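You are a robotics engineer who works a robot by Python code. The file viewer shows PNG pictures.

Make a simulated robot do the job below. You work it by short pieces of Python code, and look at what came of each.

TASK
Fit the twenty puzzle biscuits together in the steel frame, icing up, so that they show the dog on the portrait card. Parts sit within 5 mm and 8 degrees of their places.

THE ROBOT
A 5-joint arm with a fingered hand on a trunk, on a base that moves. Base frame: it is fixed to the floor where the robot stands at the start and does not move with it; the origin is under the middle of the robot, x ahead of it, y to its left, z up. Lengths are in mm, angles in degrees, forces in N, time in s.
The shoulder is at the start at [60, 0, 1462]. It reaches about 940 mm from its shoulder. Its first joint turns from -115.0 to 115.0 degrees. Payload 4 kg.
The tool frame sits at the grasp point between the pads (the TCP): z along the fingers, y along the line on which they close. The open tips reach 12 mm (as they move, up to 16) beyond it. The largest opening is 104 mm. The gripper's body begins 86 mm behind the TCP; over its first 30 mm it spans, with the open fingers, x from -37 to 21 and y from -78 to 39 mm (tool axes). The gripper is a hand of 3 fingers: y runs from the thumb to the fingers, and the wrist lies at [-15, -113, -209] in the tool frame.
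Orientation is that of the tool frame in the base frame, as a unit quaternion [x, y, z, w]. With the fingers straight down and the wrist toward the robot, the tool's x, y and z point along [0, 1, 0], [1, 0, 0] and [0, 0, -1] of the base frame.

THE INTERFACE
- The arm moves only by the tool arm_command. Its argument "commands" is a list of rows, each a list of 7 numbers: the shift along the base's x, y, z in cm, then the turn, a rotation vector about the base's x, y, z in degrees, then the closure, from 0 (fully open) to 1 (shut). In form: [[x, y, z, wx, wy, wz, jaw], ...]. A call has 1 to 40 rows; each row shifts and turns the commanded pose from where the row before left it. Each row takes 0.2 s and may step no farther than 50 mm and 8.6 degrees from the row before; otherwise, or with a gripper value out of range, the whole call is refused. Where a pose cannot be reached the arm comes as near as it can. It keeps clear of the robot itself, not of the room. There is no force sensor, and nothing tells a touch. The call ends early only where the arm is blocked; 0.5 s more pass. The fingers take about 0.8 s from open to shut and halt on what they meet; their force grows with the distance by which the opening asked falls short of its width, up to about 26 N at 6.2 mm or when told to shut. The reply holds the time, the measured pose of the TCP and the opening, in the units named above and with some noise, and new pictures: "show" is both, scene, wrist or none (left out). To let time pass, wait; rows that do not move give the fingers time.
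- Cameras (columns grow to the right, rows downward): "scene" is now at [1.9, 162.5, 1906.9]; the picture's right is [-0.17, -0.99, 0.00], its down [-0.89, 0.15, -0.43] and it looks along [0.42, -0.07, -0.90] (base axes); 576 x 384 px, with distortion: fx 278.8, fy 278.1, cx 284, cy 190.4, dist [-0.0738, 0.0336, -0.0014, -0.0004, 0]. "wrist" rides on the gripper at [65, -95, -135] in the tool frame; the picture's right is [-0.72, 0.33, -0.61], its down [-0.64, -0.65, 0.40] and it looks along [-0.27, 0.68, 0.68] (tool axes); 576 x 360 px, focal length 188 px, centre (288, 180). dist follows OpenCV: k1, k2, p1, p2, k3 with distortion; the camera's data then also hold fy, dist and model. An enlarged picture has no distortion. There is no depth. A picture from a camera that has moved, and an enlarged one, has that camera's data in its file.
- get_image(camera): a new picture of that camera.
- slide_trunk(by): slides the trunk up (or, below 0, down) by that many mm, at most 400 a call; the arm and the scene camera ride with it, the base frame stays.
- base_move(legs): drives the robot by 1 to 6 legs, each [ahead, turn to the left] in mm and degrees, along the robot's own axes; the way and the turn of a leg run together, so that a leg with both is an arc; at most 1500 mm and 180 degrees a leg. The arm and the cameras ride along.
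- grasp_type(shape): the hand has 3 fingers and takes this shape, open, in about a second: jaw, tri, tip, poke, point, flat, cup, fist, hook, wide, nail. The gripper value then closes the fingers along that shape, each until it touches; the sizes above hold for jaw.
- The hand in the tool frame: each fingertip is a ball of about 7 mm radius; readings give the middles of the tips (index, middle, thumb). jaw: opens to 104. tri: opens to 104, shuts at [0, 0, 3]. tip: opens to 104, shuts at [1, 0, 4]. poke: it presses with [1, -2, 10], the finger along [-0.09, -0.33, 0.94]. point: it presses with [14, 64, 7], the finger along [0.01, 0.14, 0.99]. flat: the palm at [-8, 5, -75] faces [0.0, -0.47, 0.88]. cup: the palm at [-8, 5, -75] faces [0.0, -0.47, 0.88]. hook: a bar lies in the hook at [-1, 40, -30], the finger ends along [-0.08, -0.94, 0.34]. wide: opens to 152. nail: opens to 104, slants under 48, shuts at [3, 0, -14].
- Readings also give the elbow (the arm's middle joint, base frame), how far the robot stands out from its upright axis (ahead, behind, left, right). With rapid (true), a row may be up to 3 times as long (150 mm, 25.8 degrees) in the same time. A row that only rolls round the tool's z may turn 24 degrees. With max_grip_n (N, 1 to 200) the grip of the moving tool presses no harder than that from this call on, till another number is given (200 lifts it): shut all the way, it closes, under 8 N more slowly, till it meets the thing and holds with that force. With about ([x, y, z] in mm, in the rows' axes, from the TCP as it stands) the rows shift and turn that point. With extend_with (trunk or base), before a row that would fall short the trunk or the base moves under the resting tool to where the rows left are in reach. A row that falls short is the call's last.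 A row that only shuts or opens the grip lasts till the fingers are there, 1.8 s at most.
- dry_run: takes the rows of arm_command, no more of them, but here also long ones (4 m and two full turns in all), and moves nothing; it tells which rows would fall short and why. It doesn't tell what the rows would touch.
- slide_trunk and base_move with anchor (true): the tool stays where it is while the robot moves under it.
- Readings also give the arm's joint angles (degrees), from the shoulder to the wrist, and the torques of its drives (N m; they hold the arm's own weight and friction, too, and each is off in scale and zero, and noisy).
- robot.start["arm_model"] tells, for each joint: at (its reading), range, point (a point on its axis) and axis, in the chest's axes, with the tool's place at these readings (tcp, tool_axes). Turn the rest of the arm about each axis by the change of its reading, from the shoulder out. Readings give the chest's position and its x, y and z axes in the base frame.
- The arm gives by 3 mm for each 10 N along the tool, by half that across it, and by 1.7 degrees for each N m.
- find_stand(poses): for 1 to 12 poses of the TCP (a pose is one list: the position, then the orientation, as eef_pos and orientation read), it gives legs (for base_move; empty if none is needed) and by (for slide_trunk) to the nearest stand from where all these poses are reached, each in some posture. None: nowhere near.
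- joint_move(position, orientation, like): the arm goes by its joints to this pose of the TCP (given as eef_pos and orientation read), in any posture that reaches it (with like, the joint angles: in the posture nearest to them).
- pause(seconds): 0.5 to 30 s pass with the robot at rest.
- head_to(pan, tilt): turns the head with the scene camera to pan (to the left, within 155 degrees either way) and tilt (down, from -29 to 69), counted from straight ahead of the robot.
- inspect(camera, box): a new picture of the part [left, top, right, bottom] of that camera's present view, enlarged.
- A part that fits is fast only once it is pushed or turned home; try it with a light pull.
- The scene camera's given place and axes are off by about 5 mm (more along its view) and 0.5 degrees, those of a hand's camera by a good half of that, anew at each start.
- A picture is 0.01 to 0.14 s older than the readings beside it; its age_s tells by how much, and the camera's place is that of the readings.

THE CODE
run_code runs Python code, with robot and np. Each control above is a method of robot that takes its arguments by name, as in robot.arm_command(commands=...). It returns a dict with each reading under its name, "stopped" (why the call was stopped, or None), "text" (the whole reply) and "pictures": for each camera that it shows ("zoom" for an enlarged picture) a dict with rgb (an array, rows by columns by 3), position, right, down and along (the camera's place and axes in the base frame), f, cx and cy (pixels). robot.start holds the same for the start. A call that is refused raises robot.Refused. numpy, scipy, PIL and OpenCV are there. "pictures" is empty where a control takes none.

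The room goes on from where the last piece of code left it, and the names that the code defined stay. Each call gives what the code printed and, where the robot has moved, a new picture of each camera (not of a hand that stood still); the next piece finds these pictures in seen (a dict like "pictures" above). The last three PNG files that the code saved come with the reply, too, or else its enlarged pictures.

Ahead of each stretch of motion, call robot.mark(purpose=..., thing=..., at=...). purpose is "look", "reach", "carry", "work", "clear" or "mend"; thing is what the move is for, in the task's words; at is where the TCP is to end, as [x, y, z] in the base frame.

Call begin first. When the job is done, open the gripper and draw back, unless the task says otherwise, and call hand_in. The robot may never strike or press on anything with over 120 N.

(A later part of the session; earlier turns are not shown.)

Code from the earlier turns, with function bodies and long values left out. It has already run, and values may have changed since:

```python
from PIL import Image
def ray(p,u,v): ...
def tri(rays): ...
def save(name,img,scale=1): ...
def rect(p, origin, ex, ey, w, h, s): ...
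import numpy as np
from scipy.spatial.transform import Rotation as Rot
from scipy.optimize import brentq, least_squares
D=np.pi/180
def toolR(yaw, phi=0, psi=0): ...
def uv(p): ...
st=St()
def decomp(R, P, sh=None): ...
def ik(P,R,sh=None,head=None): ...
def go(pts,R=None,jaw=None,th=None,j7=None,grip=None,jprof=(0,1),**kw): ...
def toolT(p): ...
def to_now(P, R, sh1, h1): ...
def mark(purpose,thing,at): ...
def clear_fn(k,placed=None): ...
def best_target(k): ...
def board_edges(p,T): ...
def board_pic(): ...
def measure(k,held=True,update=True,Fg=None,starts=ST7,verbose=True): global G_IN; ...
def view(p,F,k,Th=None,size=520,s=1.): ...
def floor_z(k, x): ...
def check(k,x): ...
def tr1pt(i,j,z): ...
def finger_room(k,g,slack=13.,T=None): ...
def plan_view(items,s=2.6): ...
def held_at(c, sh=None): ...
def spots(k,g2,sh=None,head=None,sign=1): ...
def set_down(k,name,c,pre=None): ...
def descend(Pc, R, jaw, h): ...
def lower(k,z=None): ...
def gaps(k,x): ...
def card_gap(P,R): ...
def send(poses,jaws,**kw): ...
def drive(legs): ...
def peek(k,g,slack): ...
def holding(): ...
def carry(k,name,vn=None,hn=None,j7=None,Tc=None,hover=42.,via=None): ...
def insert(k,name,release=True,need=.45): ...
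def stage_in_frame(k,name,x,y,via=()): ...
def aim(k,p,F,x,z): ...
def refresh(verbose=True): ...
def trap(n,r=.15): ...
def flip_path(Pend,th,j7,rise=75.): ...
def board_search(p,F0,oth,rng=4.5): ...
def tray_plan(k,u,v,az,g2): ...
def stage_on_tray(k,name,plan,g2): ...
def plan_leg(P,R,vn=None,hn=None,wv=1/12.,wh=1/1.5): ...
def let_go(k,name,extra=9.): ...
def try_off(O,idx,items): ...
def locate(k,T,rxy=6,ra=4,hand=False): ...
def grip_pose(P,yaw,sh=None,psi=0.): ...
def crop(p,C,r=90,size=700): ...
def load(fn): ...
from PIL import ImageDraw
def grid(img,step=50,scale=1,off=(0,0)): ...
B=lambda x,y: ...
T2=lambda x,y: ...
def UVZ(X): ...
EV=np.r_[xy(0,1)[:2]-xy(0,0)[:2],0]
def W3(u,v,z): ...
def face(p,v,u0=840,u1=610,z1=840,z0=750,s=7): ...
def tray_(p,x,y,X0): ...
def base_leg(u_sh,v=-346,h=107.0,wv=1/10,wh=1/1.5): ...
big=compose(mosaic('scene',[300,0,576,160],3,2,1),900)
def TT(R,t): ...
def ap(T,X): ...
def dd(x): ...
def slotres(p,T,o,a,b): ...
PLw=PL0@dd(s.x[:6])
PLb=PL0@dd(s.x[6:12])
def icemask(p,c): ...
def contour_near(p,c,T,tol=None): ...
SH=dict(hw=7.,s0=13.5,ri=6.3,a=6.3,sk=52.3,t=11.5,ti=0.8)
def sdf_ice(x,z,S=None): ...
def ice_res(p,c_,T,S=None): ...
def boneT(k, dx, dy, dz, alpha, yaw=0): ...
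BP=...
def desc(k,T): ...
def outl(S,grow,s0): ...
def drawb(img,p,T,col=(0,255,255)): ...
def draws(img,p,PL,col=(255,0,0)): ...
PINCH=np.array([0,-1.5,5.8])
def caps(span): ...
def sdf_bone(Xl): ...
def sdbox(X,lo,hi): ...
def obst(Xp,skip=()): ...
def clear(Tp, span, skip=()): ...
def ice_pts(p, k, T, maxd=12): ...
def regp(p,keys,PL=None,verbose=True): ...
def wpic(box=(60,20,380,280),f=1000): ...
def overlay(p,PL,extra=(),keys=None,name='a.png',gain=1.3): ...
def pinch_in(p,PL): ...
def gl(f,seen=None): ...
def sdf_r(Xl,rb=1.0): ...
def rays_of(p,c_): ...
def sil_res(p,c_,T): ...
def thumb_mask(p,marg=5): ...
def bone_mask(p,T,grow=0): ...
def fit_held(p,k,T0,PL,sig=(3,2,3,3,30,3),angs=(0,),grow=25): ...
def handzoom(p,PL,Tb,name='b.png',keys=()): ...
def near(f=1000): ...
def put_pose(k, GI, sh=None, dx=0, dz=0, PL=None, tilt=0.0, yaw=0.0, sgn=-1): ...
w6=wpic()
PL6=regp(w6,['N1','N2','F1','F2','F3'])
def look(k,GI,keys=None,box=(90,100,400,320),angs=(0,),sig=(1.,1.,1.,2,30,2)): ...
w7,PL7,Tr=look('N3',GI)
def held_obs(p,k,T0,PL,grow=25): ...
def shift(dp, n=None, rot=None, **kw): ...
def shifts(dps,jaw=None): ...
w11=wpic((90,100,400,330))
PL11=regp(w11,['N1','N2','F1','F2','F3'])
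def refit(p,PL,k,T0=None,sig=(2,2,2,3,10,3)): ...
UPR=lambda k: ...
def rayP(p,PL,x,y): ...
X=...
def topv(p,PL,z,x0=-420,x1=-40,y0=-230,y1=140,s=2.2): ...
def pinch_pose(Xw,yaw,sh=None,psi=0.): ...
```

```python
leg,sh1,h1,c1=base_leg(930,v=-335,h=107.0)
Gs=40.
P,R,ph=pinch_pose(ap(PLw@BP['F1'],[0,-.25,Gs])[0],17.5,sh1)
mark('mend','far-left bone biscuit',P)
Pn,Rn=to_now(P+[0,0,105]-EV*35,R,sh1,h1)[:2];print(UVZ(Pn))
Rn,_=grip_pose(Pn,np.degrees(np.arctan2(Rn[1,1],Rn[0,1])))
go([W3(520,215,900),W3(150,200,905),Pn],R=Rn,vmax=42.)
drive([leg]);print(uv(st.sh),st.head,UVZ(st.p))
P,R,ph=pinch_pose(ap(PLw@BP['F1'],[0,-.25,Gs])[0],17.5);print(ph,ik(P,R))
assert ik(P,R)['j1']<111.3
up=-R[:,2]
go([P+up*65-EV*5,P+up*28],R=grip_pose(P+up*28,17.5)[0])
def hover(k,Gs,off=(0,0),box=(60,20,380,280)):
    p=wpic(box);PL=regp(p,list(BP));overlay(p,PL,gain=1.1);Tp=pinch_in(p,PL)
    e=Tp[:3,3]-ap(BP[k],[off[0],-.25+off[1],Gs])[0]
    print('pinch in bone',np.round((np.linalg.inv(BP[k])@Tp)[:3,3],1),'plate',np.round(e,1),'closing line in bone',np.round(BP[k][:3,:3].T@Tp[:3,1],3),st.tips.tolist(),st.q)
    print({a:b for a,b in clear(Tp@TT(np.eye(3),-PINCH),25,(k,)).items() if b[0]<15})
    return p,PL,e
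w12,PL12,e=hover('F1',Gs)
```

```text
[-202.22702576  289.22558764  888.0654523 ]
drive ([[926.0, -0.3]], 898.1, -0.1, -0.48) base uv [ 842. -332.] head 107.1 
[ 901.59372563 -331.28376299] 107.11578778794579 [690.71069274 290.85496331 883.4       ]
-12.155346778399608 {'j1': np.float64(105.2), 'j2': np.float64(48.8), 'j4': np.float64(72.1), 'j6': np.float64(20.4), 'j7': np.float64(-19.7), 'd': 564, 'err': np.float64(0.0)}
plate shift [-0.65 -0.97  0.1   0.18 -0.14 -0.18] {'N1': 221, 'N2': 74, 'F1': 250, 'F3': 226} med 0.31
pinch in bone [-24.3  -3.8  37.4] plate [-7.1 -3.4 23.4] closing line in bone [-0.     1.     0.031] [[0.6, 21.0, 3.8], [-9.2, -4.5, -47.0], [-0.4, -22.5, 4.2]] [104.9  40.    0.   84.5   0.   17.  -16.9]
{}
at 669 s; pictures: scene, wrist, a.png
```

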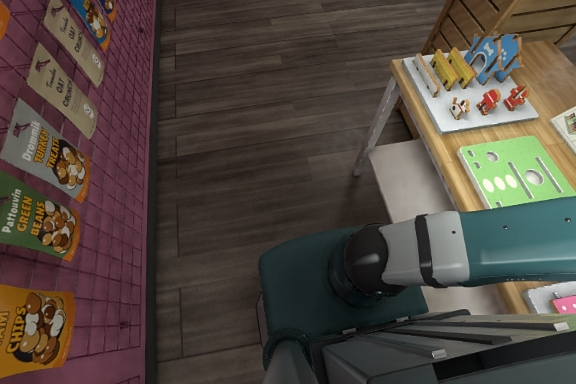

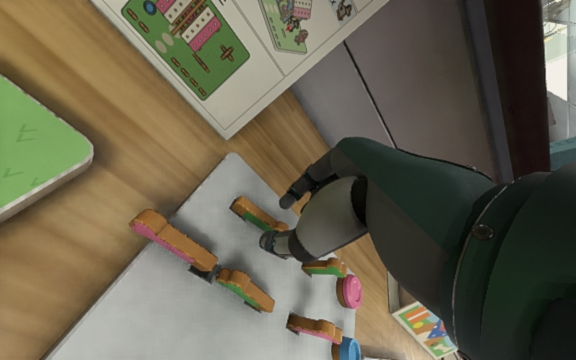

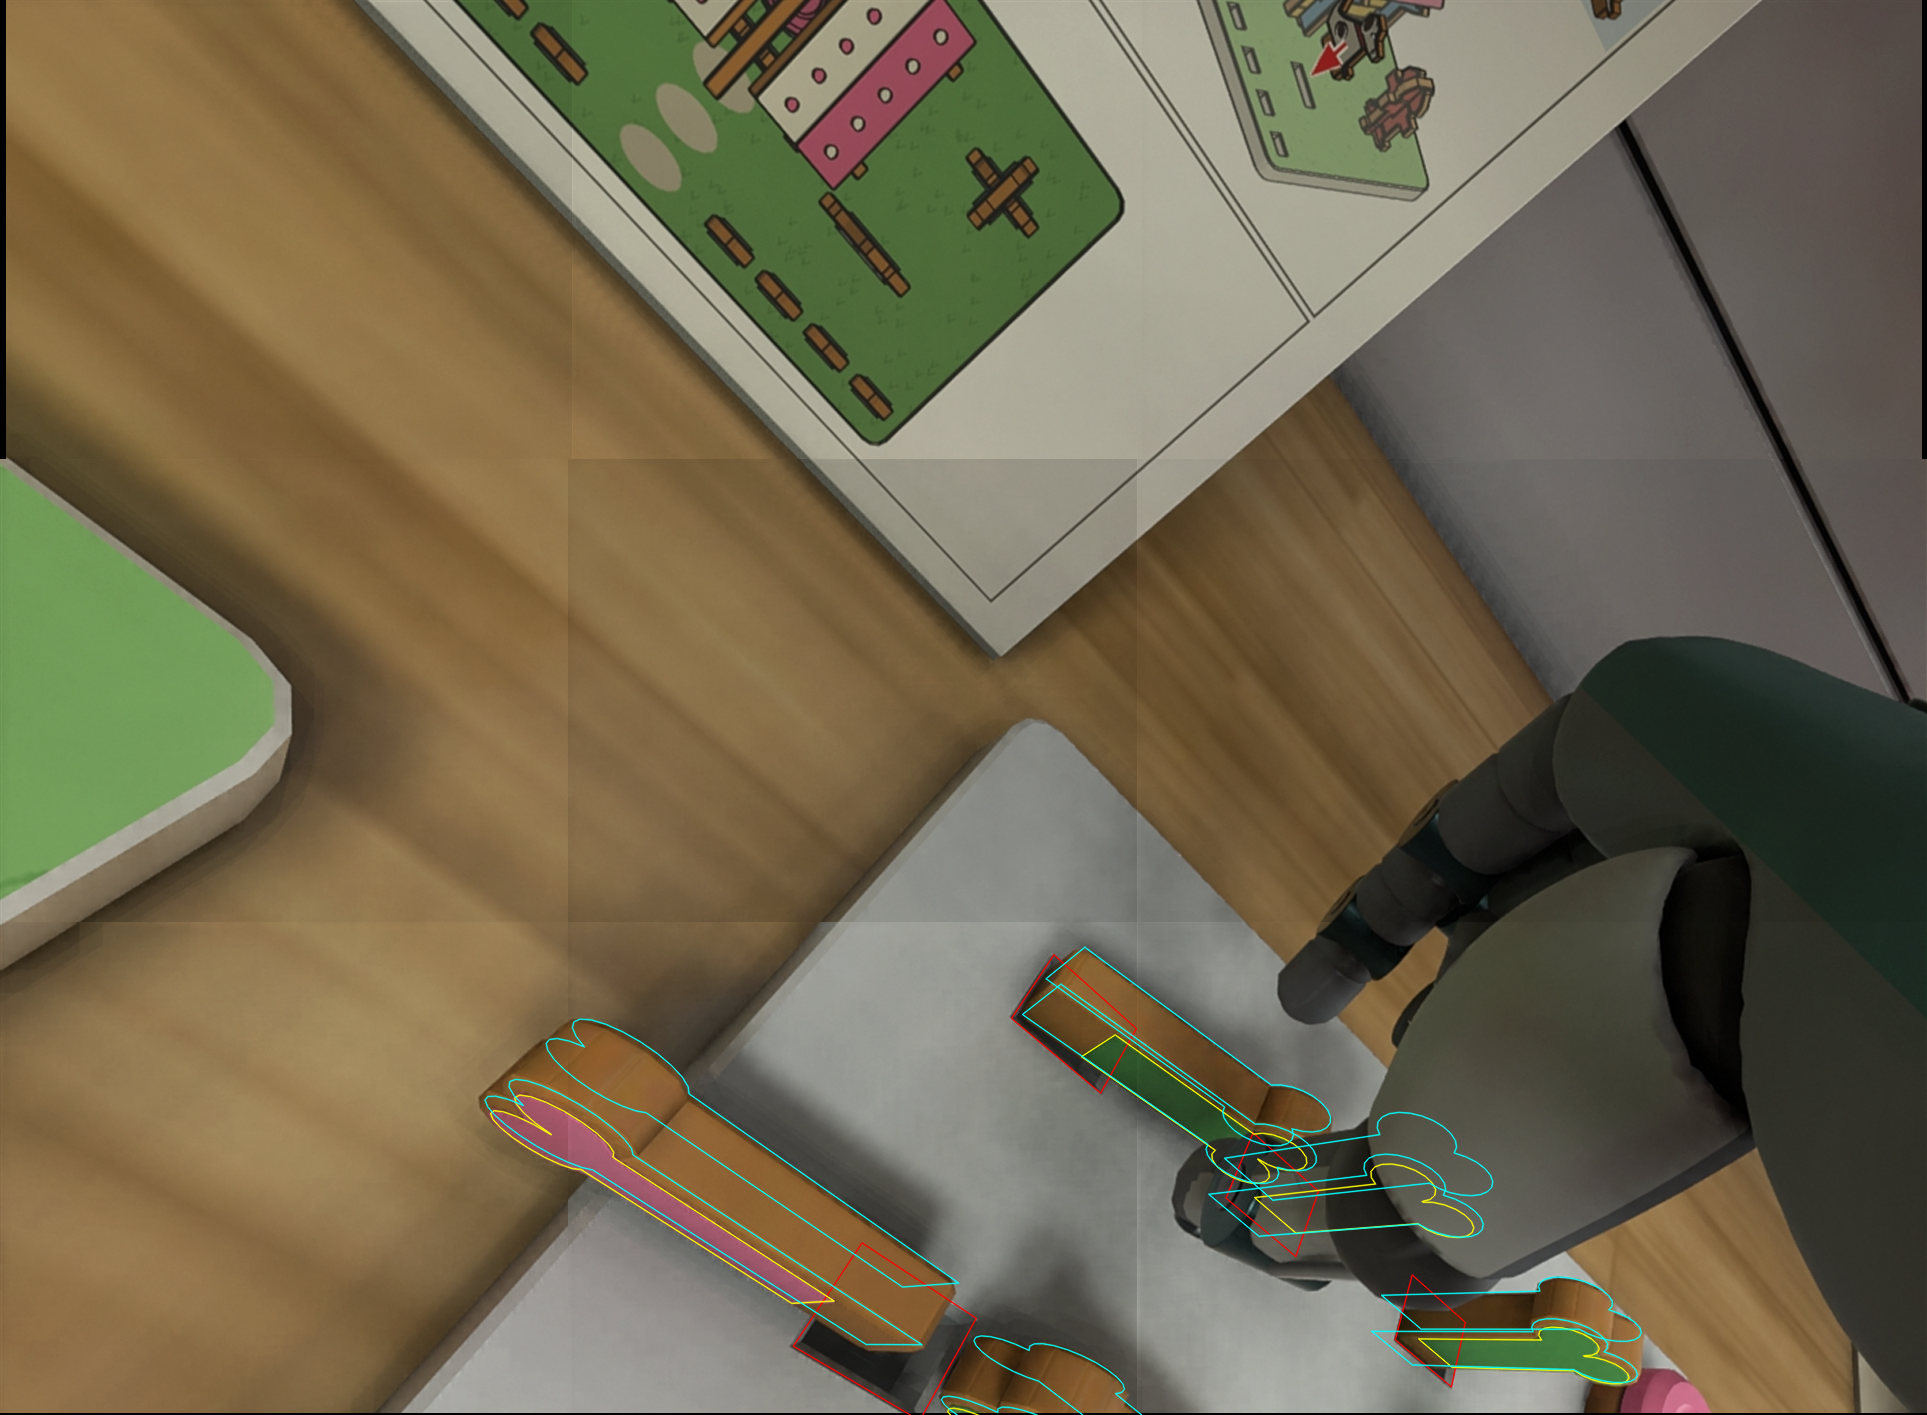

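```python
def down_to(e,n=5):
    e=np.array(e);f=[0.3,0.62,0.85,0.96,1.][-n:] if n<=5 else None
    fl=[0.55,0.85,0.97,1,1][-n:]
    shifts([(-e[0]*(a if e[0]<-4 else b),-e[1]*b,-e[2]*a) for a,b in zip(f,fl)])
down_to(e-[-0.5,0.8,1.3])
w13,PL13,e=hover('F1',Gs,box=(90,100,400,350))
```

```text
plate shift [ 0.47  1.18  0.31  0.02 -0.13  0.02] {'N1': 205, 'N2': 223, 'N3': 223, 'F1': 295, 'F3': 205} med 0.48
pinch in bone [-1.1  2.8 39.7] plate [-0.5  3.   1. ] closing line in bone [-0.009  0.999  0.037] [[0.6, 21.0, 3.8], [-9.2, -4.5, -47.0], [-0.4, -22.5, 4.2]] [105.3  43.    0.   83.3   0.   14.8 -17.2]
{'F2': (7.9, 'mid'), 'plate': (5.5, 'idx')}
at 671 s; pictures: scene, wrist, a.png
```

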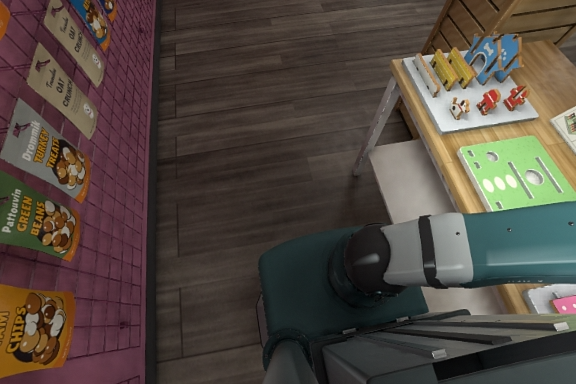

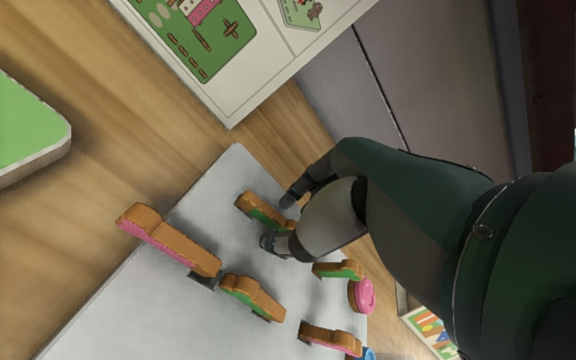

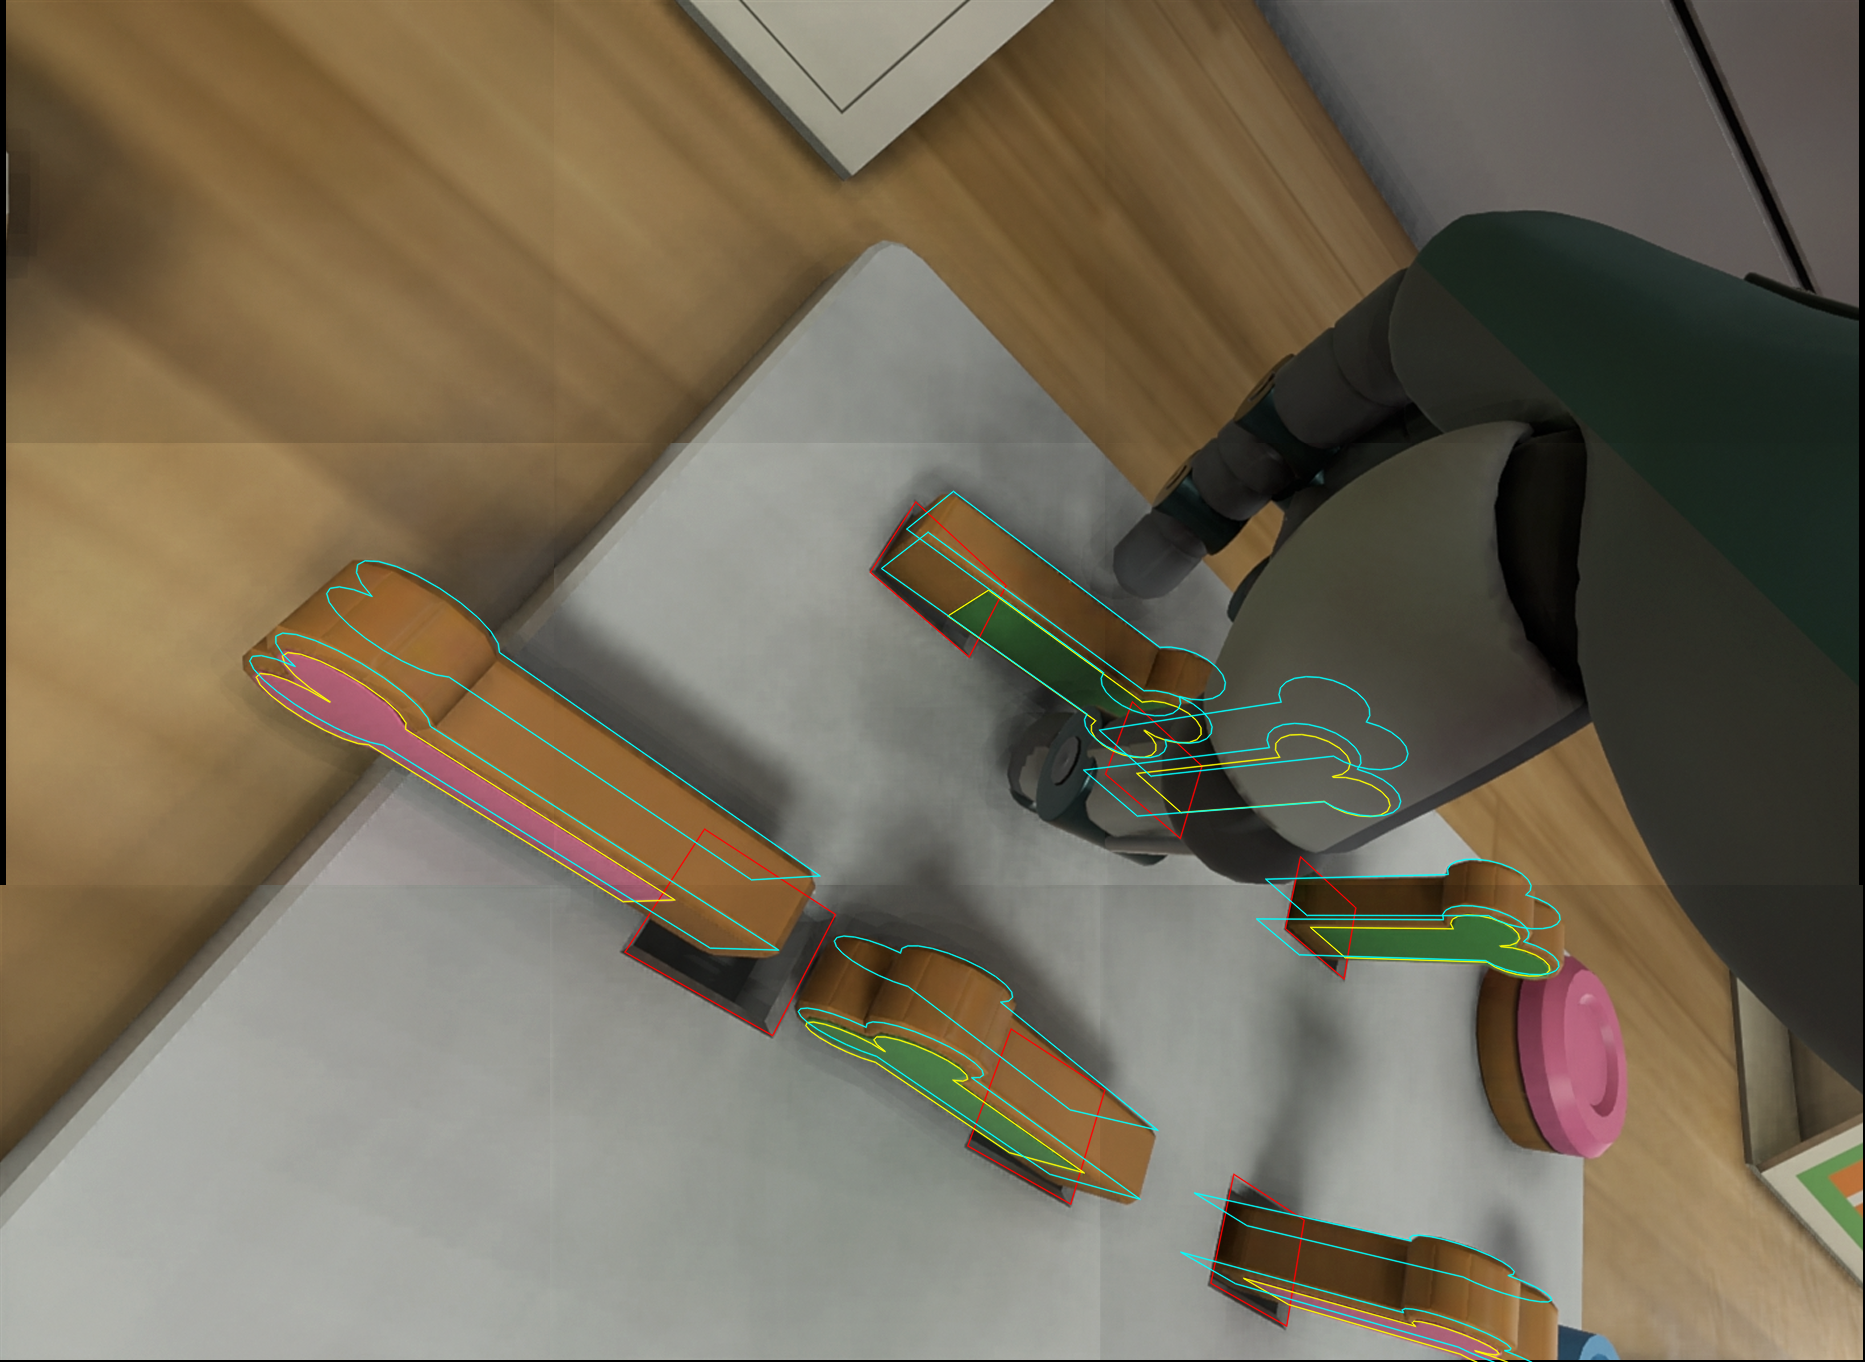

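```python
r=send([(st.cp,st.cR)],[1.0],max_grip_n=1);print(st.tips.tolist())
w14=wpic((90,100,400,350));PL14=regp(w14,['N1','N2','N3','F3']);Tb=fit_held(w14,'F1',PL14@BP['F1'],PL14,sig=(1,2,1,3,5,3));desc('F1',np.linalg.inv(PL14)@Tb);handzoom(w14,PL14,Tb,'c.png')
sp=np.linalg.norm(st.tips[0]-st.tips[2]);assert 21<sp<27
GI=np.linalg.inv(toolT(w14))@Tb
shifts([(-.5,0,3),(-2.5,0,7.5),(-7,0,13),(-12,0,21),(-16,-1,30)])
w15,PL15,Tr=look('F1',GI,keys=['N1','N2','N3','F2','F3'],box=(90,100,400,350))
```

```text
[[1.4, 11.6, 3.5], [-9.2, -3.7, -48.4], [-0.1, -10.8, 4.7]]
plate shift [ 0.61  1.19  0.16 -0.02 -0.4  -0.03] {'N1': 205, 'N2': 225, 'N3': 225, 'F3': 202} med 0.61
held fit 340 206 [ 1.9  6.2 -0.3 -5.8  2.4 -8. ] med 0.63
F1 foot [-10.7   1.9   5.6] head [40.5  6.8 12.6] incl 82.1 normal yaw 4.3 tilt -9.0
plate shift [ 0.84  0.66  0.27  0.03 -0.31 -0.06] {'N1': 202, 'N2': 240, 'N3': 229, 'F2': 274, 'F3': 217} med 0.51
held fit 345 229 [-0.   0.1  0.1  0.1 -0.2  0.1] med 0.60
F1 foot [-27.7   1.1  36.8] head [23.7  6.2 43.2] incl 82.8 normal yaw 4.5 tilt -9.2
corners [[-28.8, 2.3, 45.2], [-26.5, -0.2, 28.5]] pinch [11.2  2.1 44.9] in bone [-2.7 -3.3 39.5]
at 673 s; pictures: scene, wrist, c.png, b.png, a.png
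```

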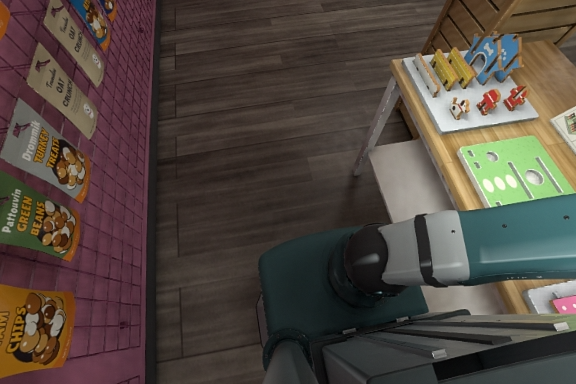

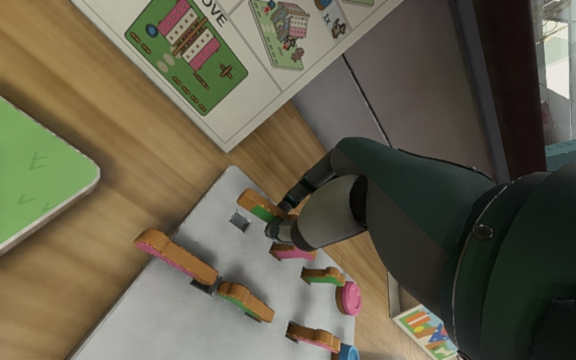

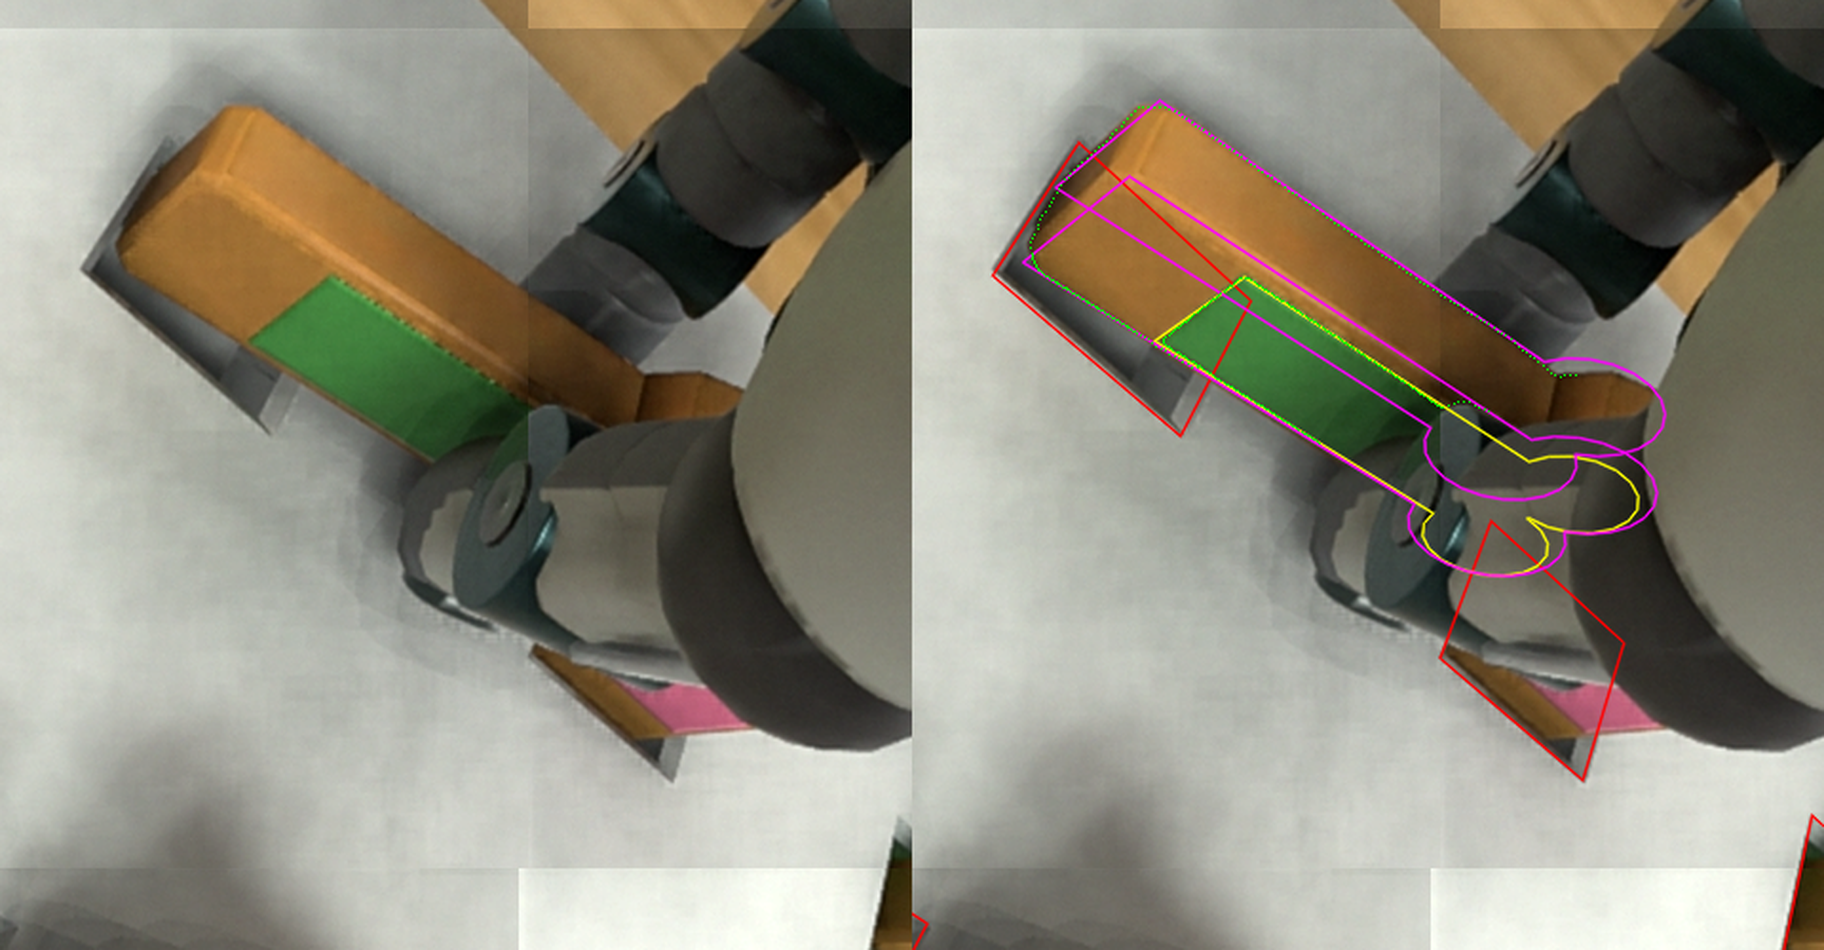

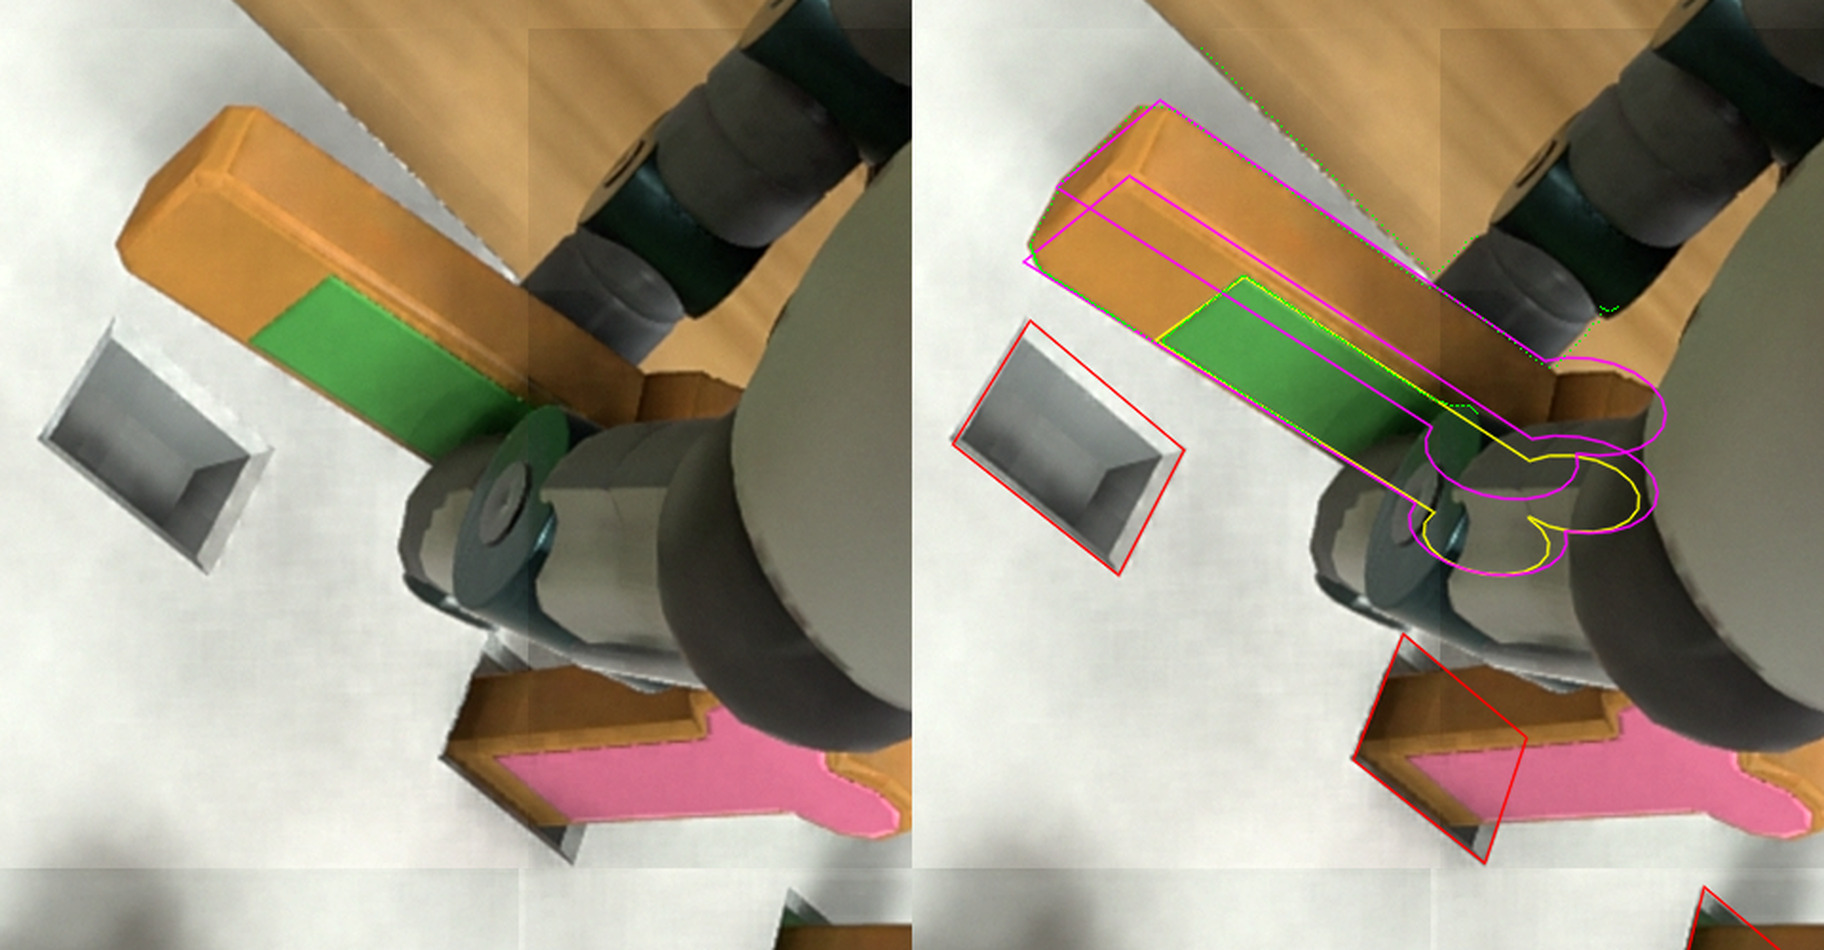

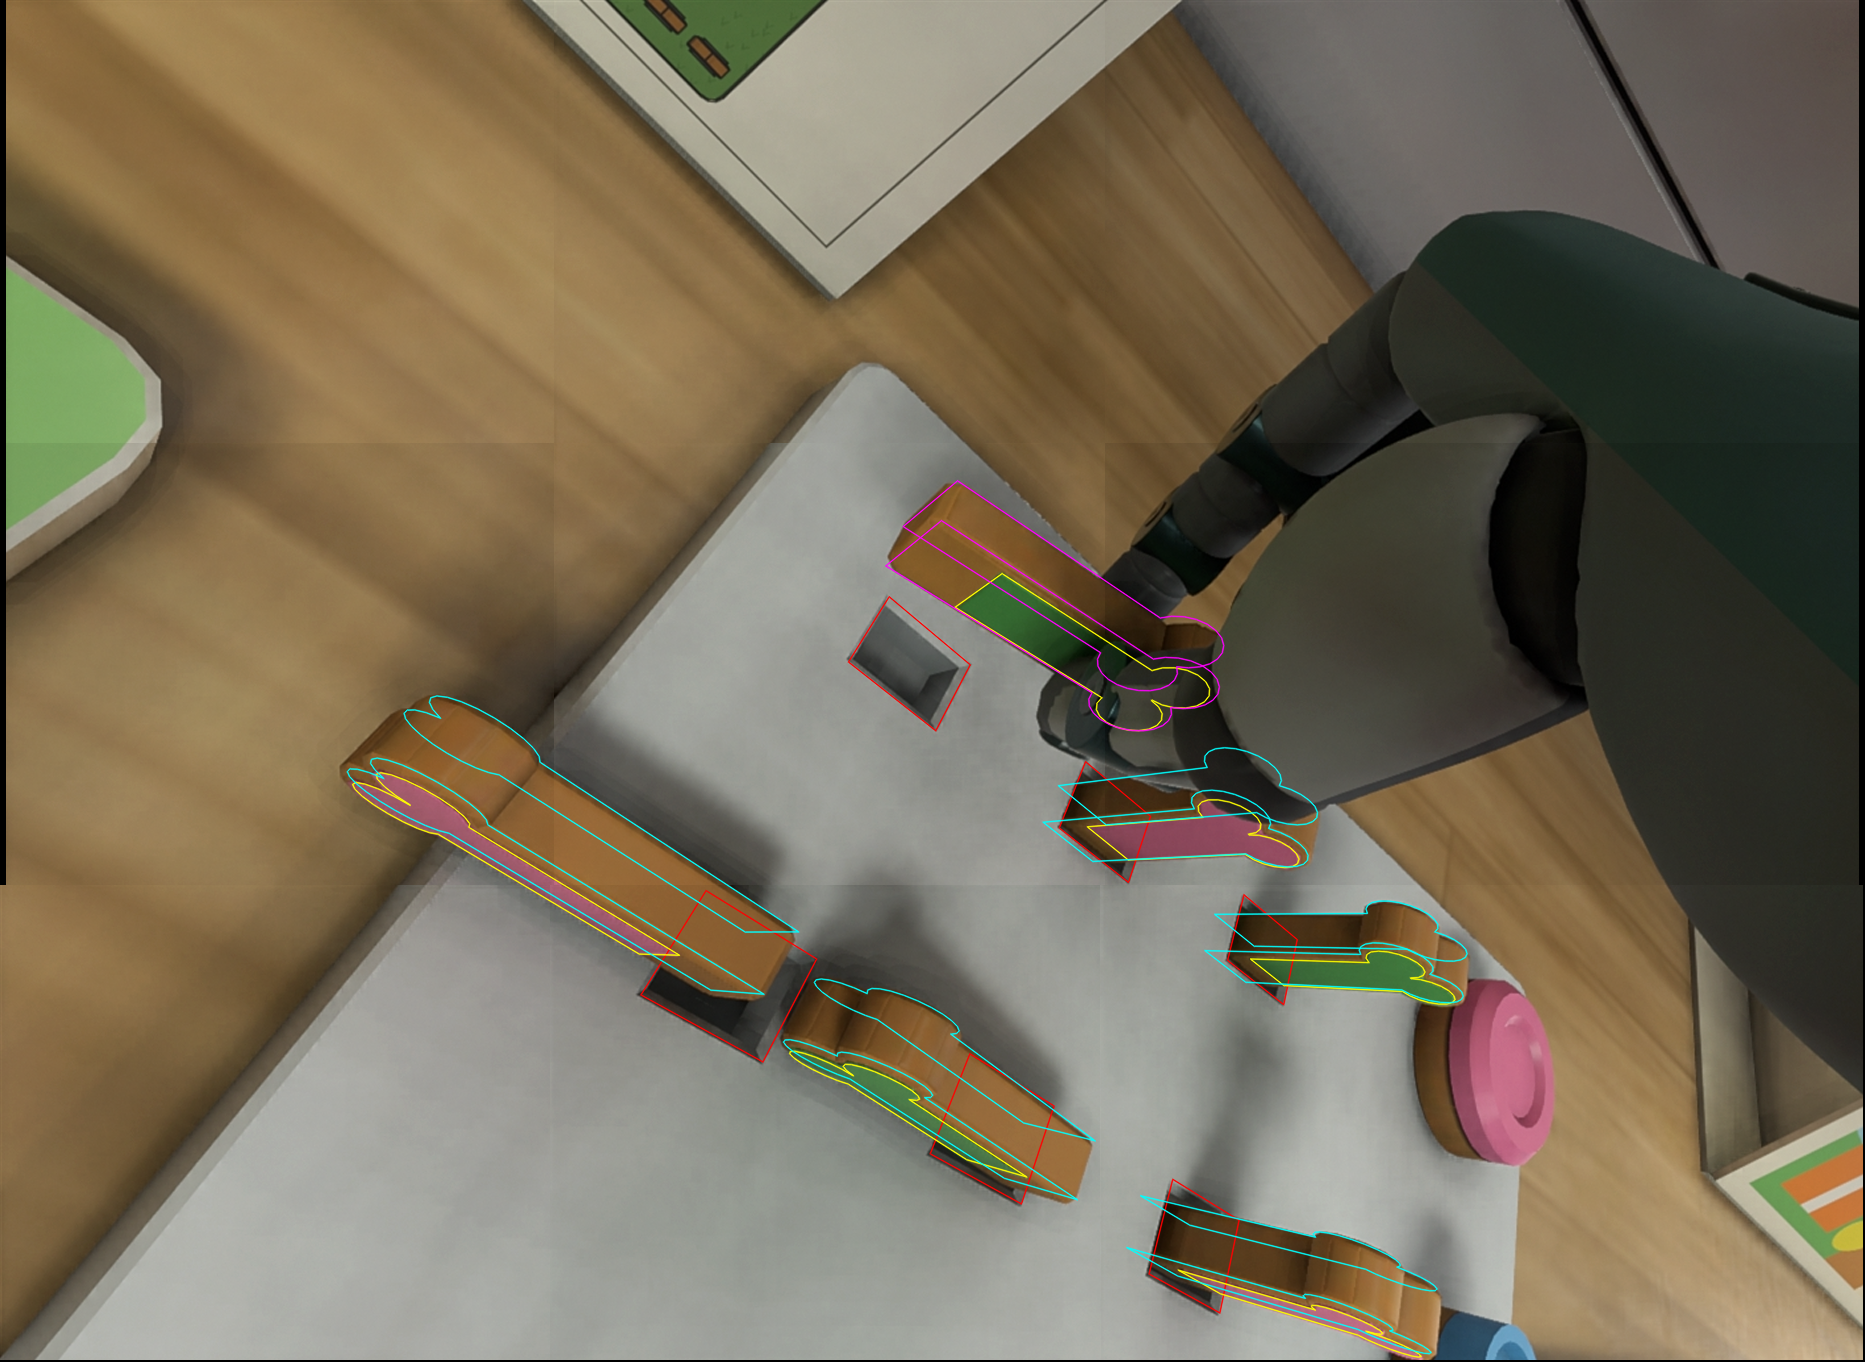

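```python
def fit_held2(p,k,T0,PL,ypin,sig=(2,4,2,6,30,6),angs=(0,),grow=25,w=12):
    cs,ci=held_obs(p,k,T0,PL,grow);C0=TT(np.eye(3),[0,0,48.]);f=lambda x:T0@C0@dd(x)@np.linalg.inv(C0);Xp=ap(toolT(p),PINCH)
    def res(x): return np.r_[sil_res(p,cs,f(x)),ice_res(p,ci,f(x)) if len(ci) else [],x/np.array(sig)*4,np.full(w*3,(ap(np.linalg.inv(f(x)),Xp)[0,1]-ypin)*1.0)]
    best=None
    for a in angs:
        x=np.zeros(6);x[4]=a
        for ls,fs_ in (('soft_l1',2.),('cauchy',1.5)): s=least_squares(res,x,loss=ls,f_scale=fs_);x=s.x
        if best is None or s.cost<best.cost: best=s
    print('held fit',len(cs),len(ci),np.round(best.x,1),'med %.2f'%np.median(np.abs(best.fun[:len(cs)+len(ci)])),'pinch in bone',np.round(ap(np.linalg.inv(f(best.x)),Xp)[0],1))
    p['_c']=np.vstack([cs,ci]);return f(best.x)
Tb=fit_held2(w14,'F1',PL14@BP['F1'],PL14,-1.2);desc('F1',np.linalg.inv(PL14)@Tb);GI=np.linalg.inv(toolT(w14))@Tb
ZG=2.6
def lay_pose(hx,hy,dz,GI):
    def mk(yaw):
        Rb=Rot.from_euler('yz',[83.8,yaw],degrees=True).as_matrix();return TT(Rb,np.array([hx,hy,ZG+14.05+dz])-Rb@np.array([0,0,SH['sk']]))
    def f(yaw):
        T=PLw@mk(yaw)@np.linalg.inv(GI);return decomp(T[:3,:3],T[:3,3])[2]
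    y=brentq(f,-15,40);return PLw@mk(y)@np.linalg.inv(GI),mk(y),y
T,Tl,yw=lay_pose(-182,-148,12,GI);print(yw,ik(T[:3,3],T[:3,:3]),np.round(Tl[:3,3],1),clear(np.linalg.inv(PLw)@T,42,('F1',)))
mark('mend','far-left bone biscuit',T[:3,3]-[0,0,12])
go([W3(760,300,842),W3(840,190,845),T[:3,3]+[0,0,16],T[:3,3]],R=T[:3,:3],vmax=32.)
w16=wpic((60,40,420,350));PL16=regp(w16,['N1','N2','N3','F2','F3']);Tb=fit_held2(w16,'F1',toolT(w16)@GI,PL16,-1.2,sig=(1,1,1,2,10,2));Tr=np.linalg.inv(PL16)@Tb
desc('N2',Tr);print('low points',np.round(ap(Tr,[[8.5,0,1],[SH['a'],0,SH['sk']]])-[[0,0,0],[0,0,7.7]],1).tolist());handzoom(w16,PL16,Tb);overlay(w16,PL16,[Tb],['N1','N2','N3','F2','F3'],gain=1.1)
```

```text
held fit 340 206 [ 0.1  5.  -0.5 -5.1  1.5 -7.5] med 0.67 pinch in bone [-1.2 -1.9 40. ]
F1 foot [-11.2   1.3   6.5] head [40.   5.7 14.5] incl 81.0 normal yaw 3.6 tilt -8.4
9.97629871087069 {'j1': np.float64(93.2), 'j2': np.float64(15.3), 'j4': np.float64(128.8), 'j6': np.float64(-10.2), 'j7': np.float64(-9.3), 'd': 302, 'err': np.float64(0.0)} [-233.7 -157.1   22.9] {'green': (11.7, 'th')}
Traceback (most recent call last):
  File "code153", line 22, in <module>
    w16=wpic((60,40,420,350));PL16=regp(w16,['N1','N2','N3','F2','F3']);Tb=fit_held2(w16,'F1',toolT(w16)@GI,PL16,-1.2,sig=(1,1,1,2,10,2));Tr=np.linalg.inv(PL16)@Tb
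                                   ~~~~^^^^^^^^^^^^^^^^^^^^^^^^^^^^^^^^
  File "code131", line 23, in regp
    for ls,fs_ in (('soft_l1',2.),('cauchy',1.)): s=least_squares(res,x,loss=ls,f_scale=fs_);x=s.x
                                                    ~~~~~~~~~~~~~^^^^^^^^^^^^^^^^^^^^^^^^^^^
  File "code131", line 21, in res
    def res(x): return np.r_[np.concatenate([ice_res(p,c,PL@dd(x)@BP[k]) for k,c in C.items()]),x[:3]*0.3,x[3:]*8]
                             ~~~~~~~~~~~~~~^^^^^^^^^^^^^^^^^^^^^^^^^^^^^^^^^^^^^^^^^^^^^^^^^^^^
ValueError: need at least one array to concatenate
at 676 s; pictures: scene, wrist, 2107_zoom.png, 2108_zoom.png, 2109_zoom.png
```

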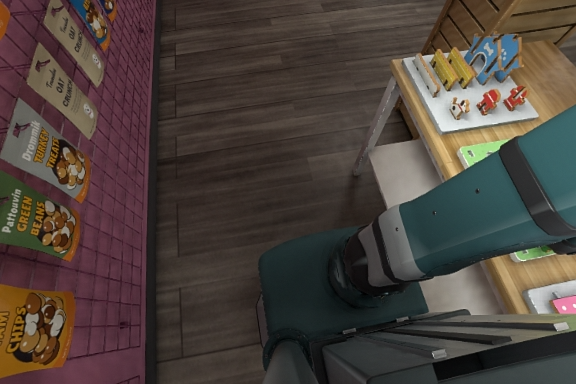

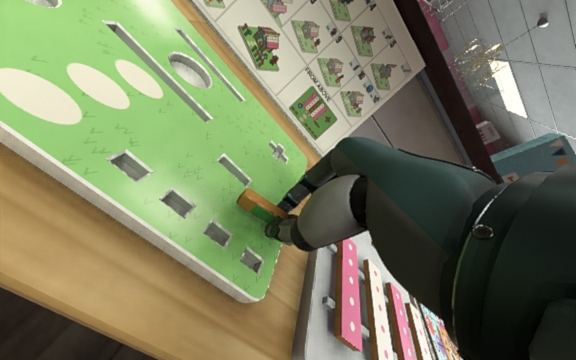

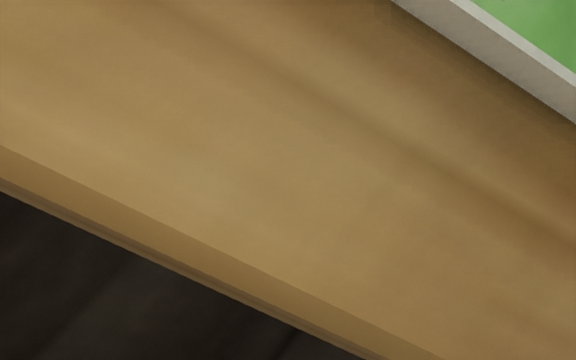

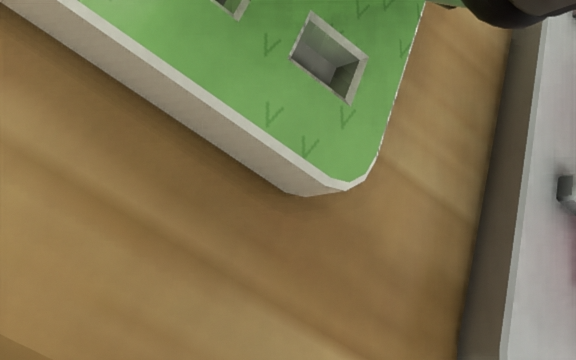

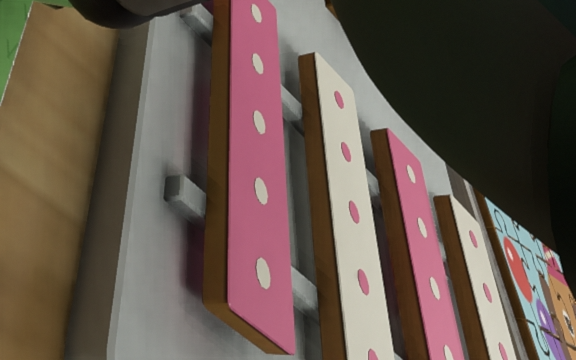

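```python
PLa=PLw@dd([-1,0.3,0.8,0,0,0])
save('a.png',np.hstack([topv(w16,PLa,2.6,x1=-120,y1=40,s=3),topv(big,PLb,2.6,x1=-120,y1=40,s=3)]))
Tb=toolT(w16)@GI;Tr=np.linalg.inv(PLa)@Tb;w16['_c']=[]
desc('N2',Tr);print('low points',np.round(ap(Tr,[[8.5,0,1],[SH['a'],0,SH['sk']]])-[[0,0,0],[0,0,7.7]],1).tolist());handzoom(w16,PLa,Tb)
print(UVZ(st.p),UVZ(st.cp),UVZ(toolT(w16)[:3,3]))
```

```text
N2 foot [-234.3 -156.7   19.1] head [-182.9 -149.6   23.1] incl 85.6 normal yaw 7.9 tilt 0.3
low points [[-232.6, -156.4, 10.7], [-181.7, -149.4, 9.1]]
[884.54874271 110.39075528 795.8       ] [883.10632327 111.03332076 799.59751877] [884.15652301 110.32190089 795.28604609]
at 676 s; pictures: a.png, b.png
```

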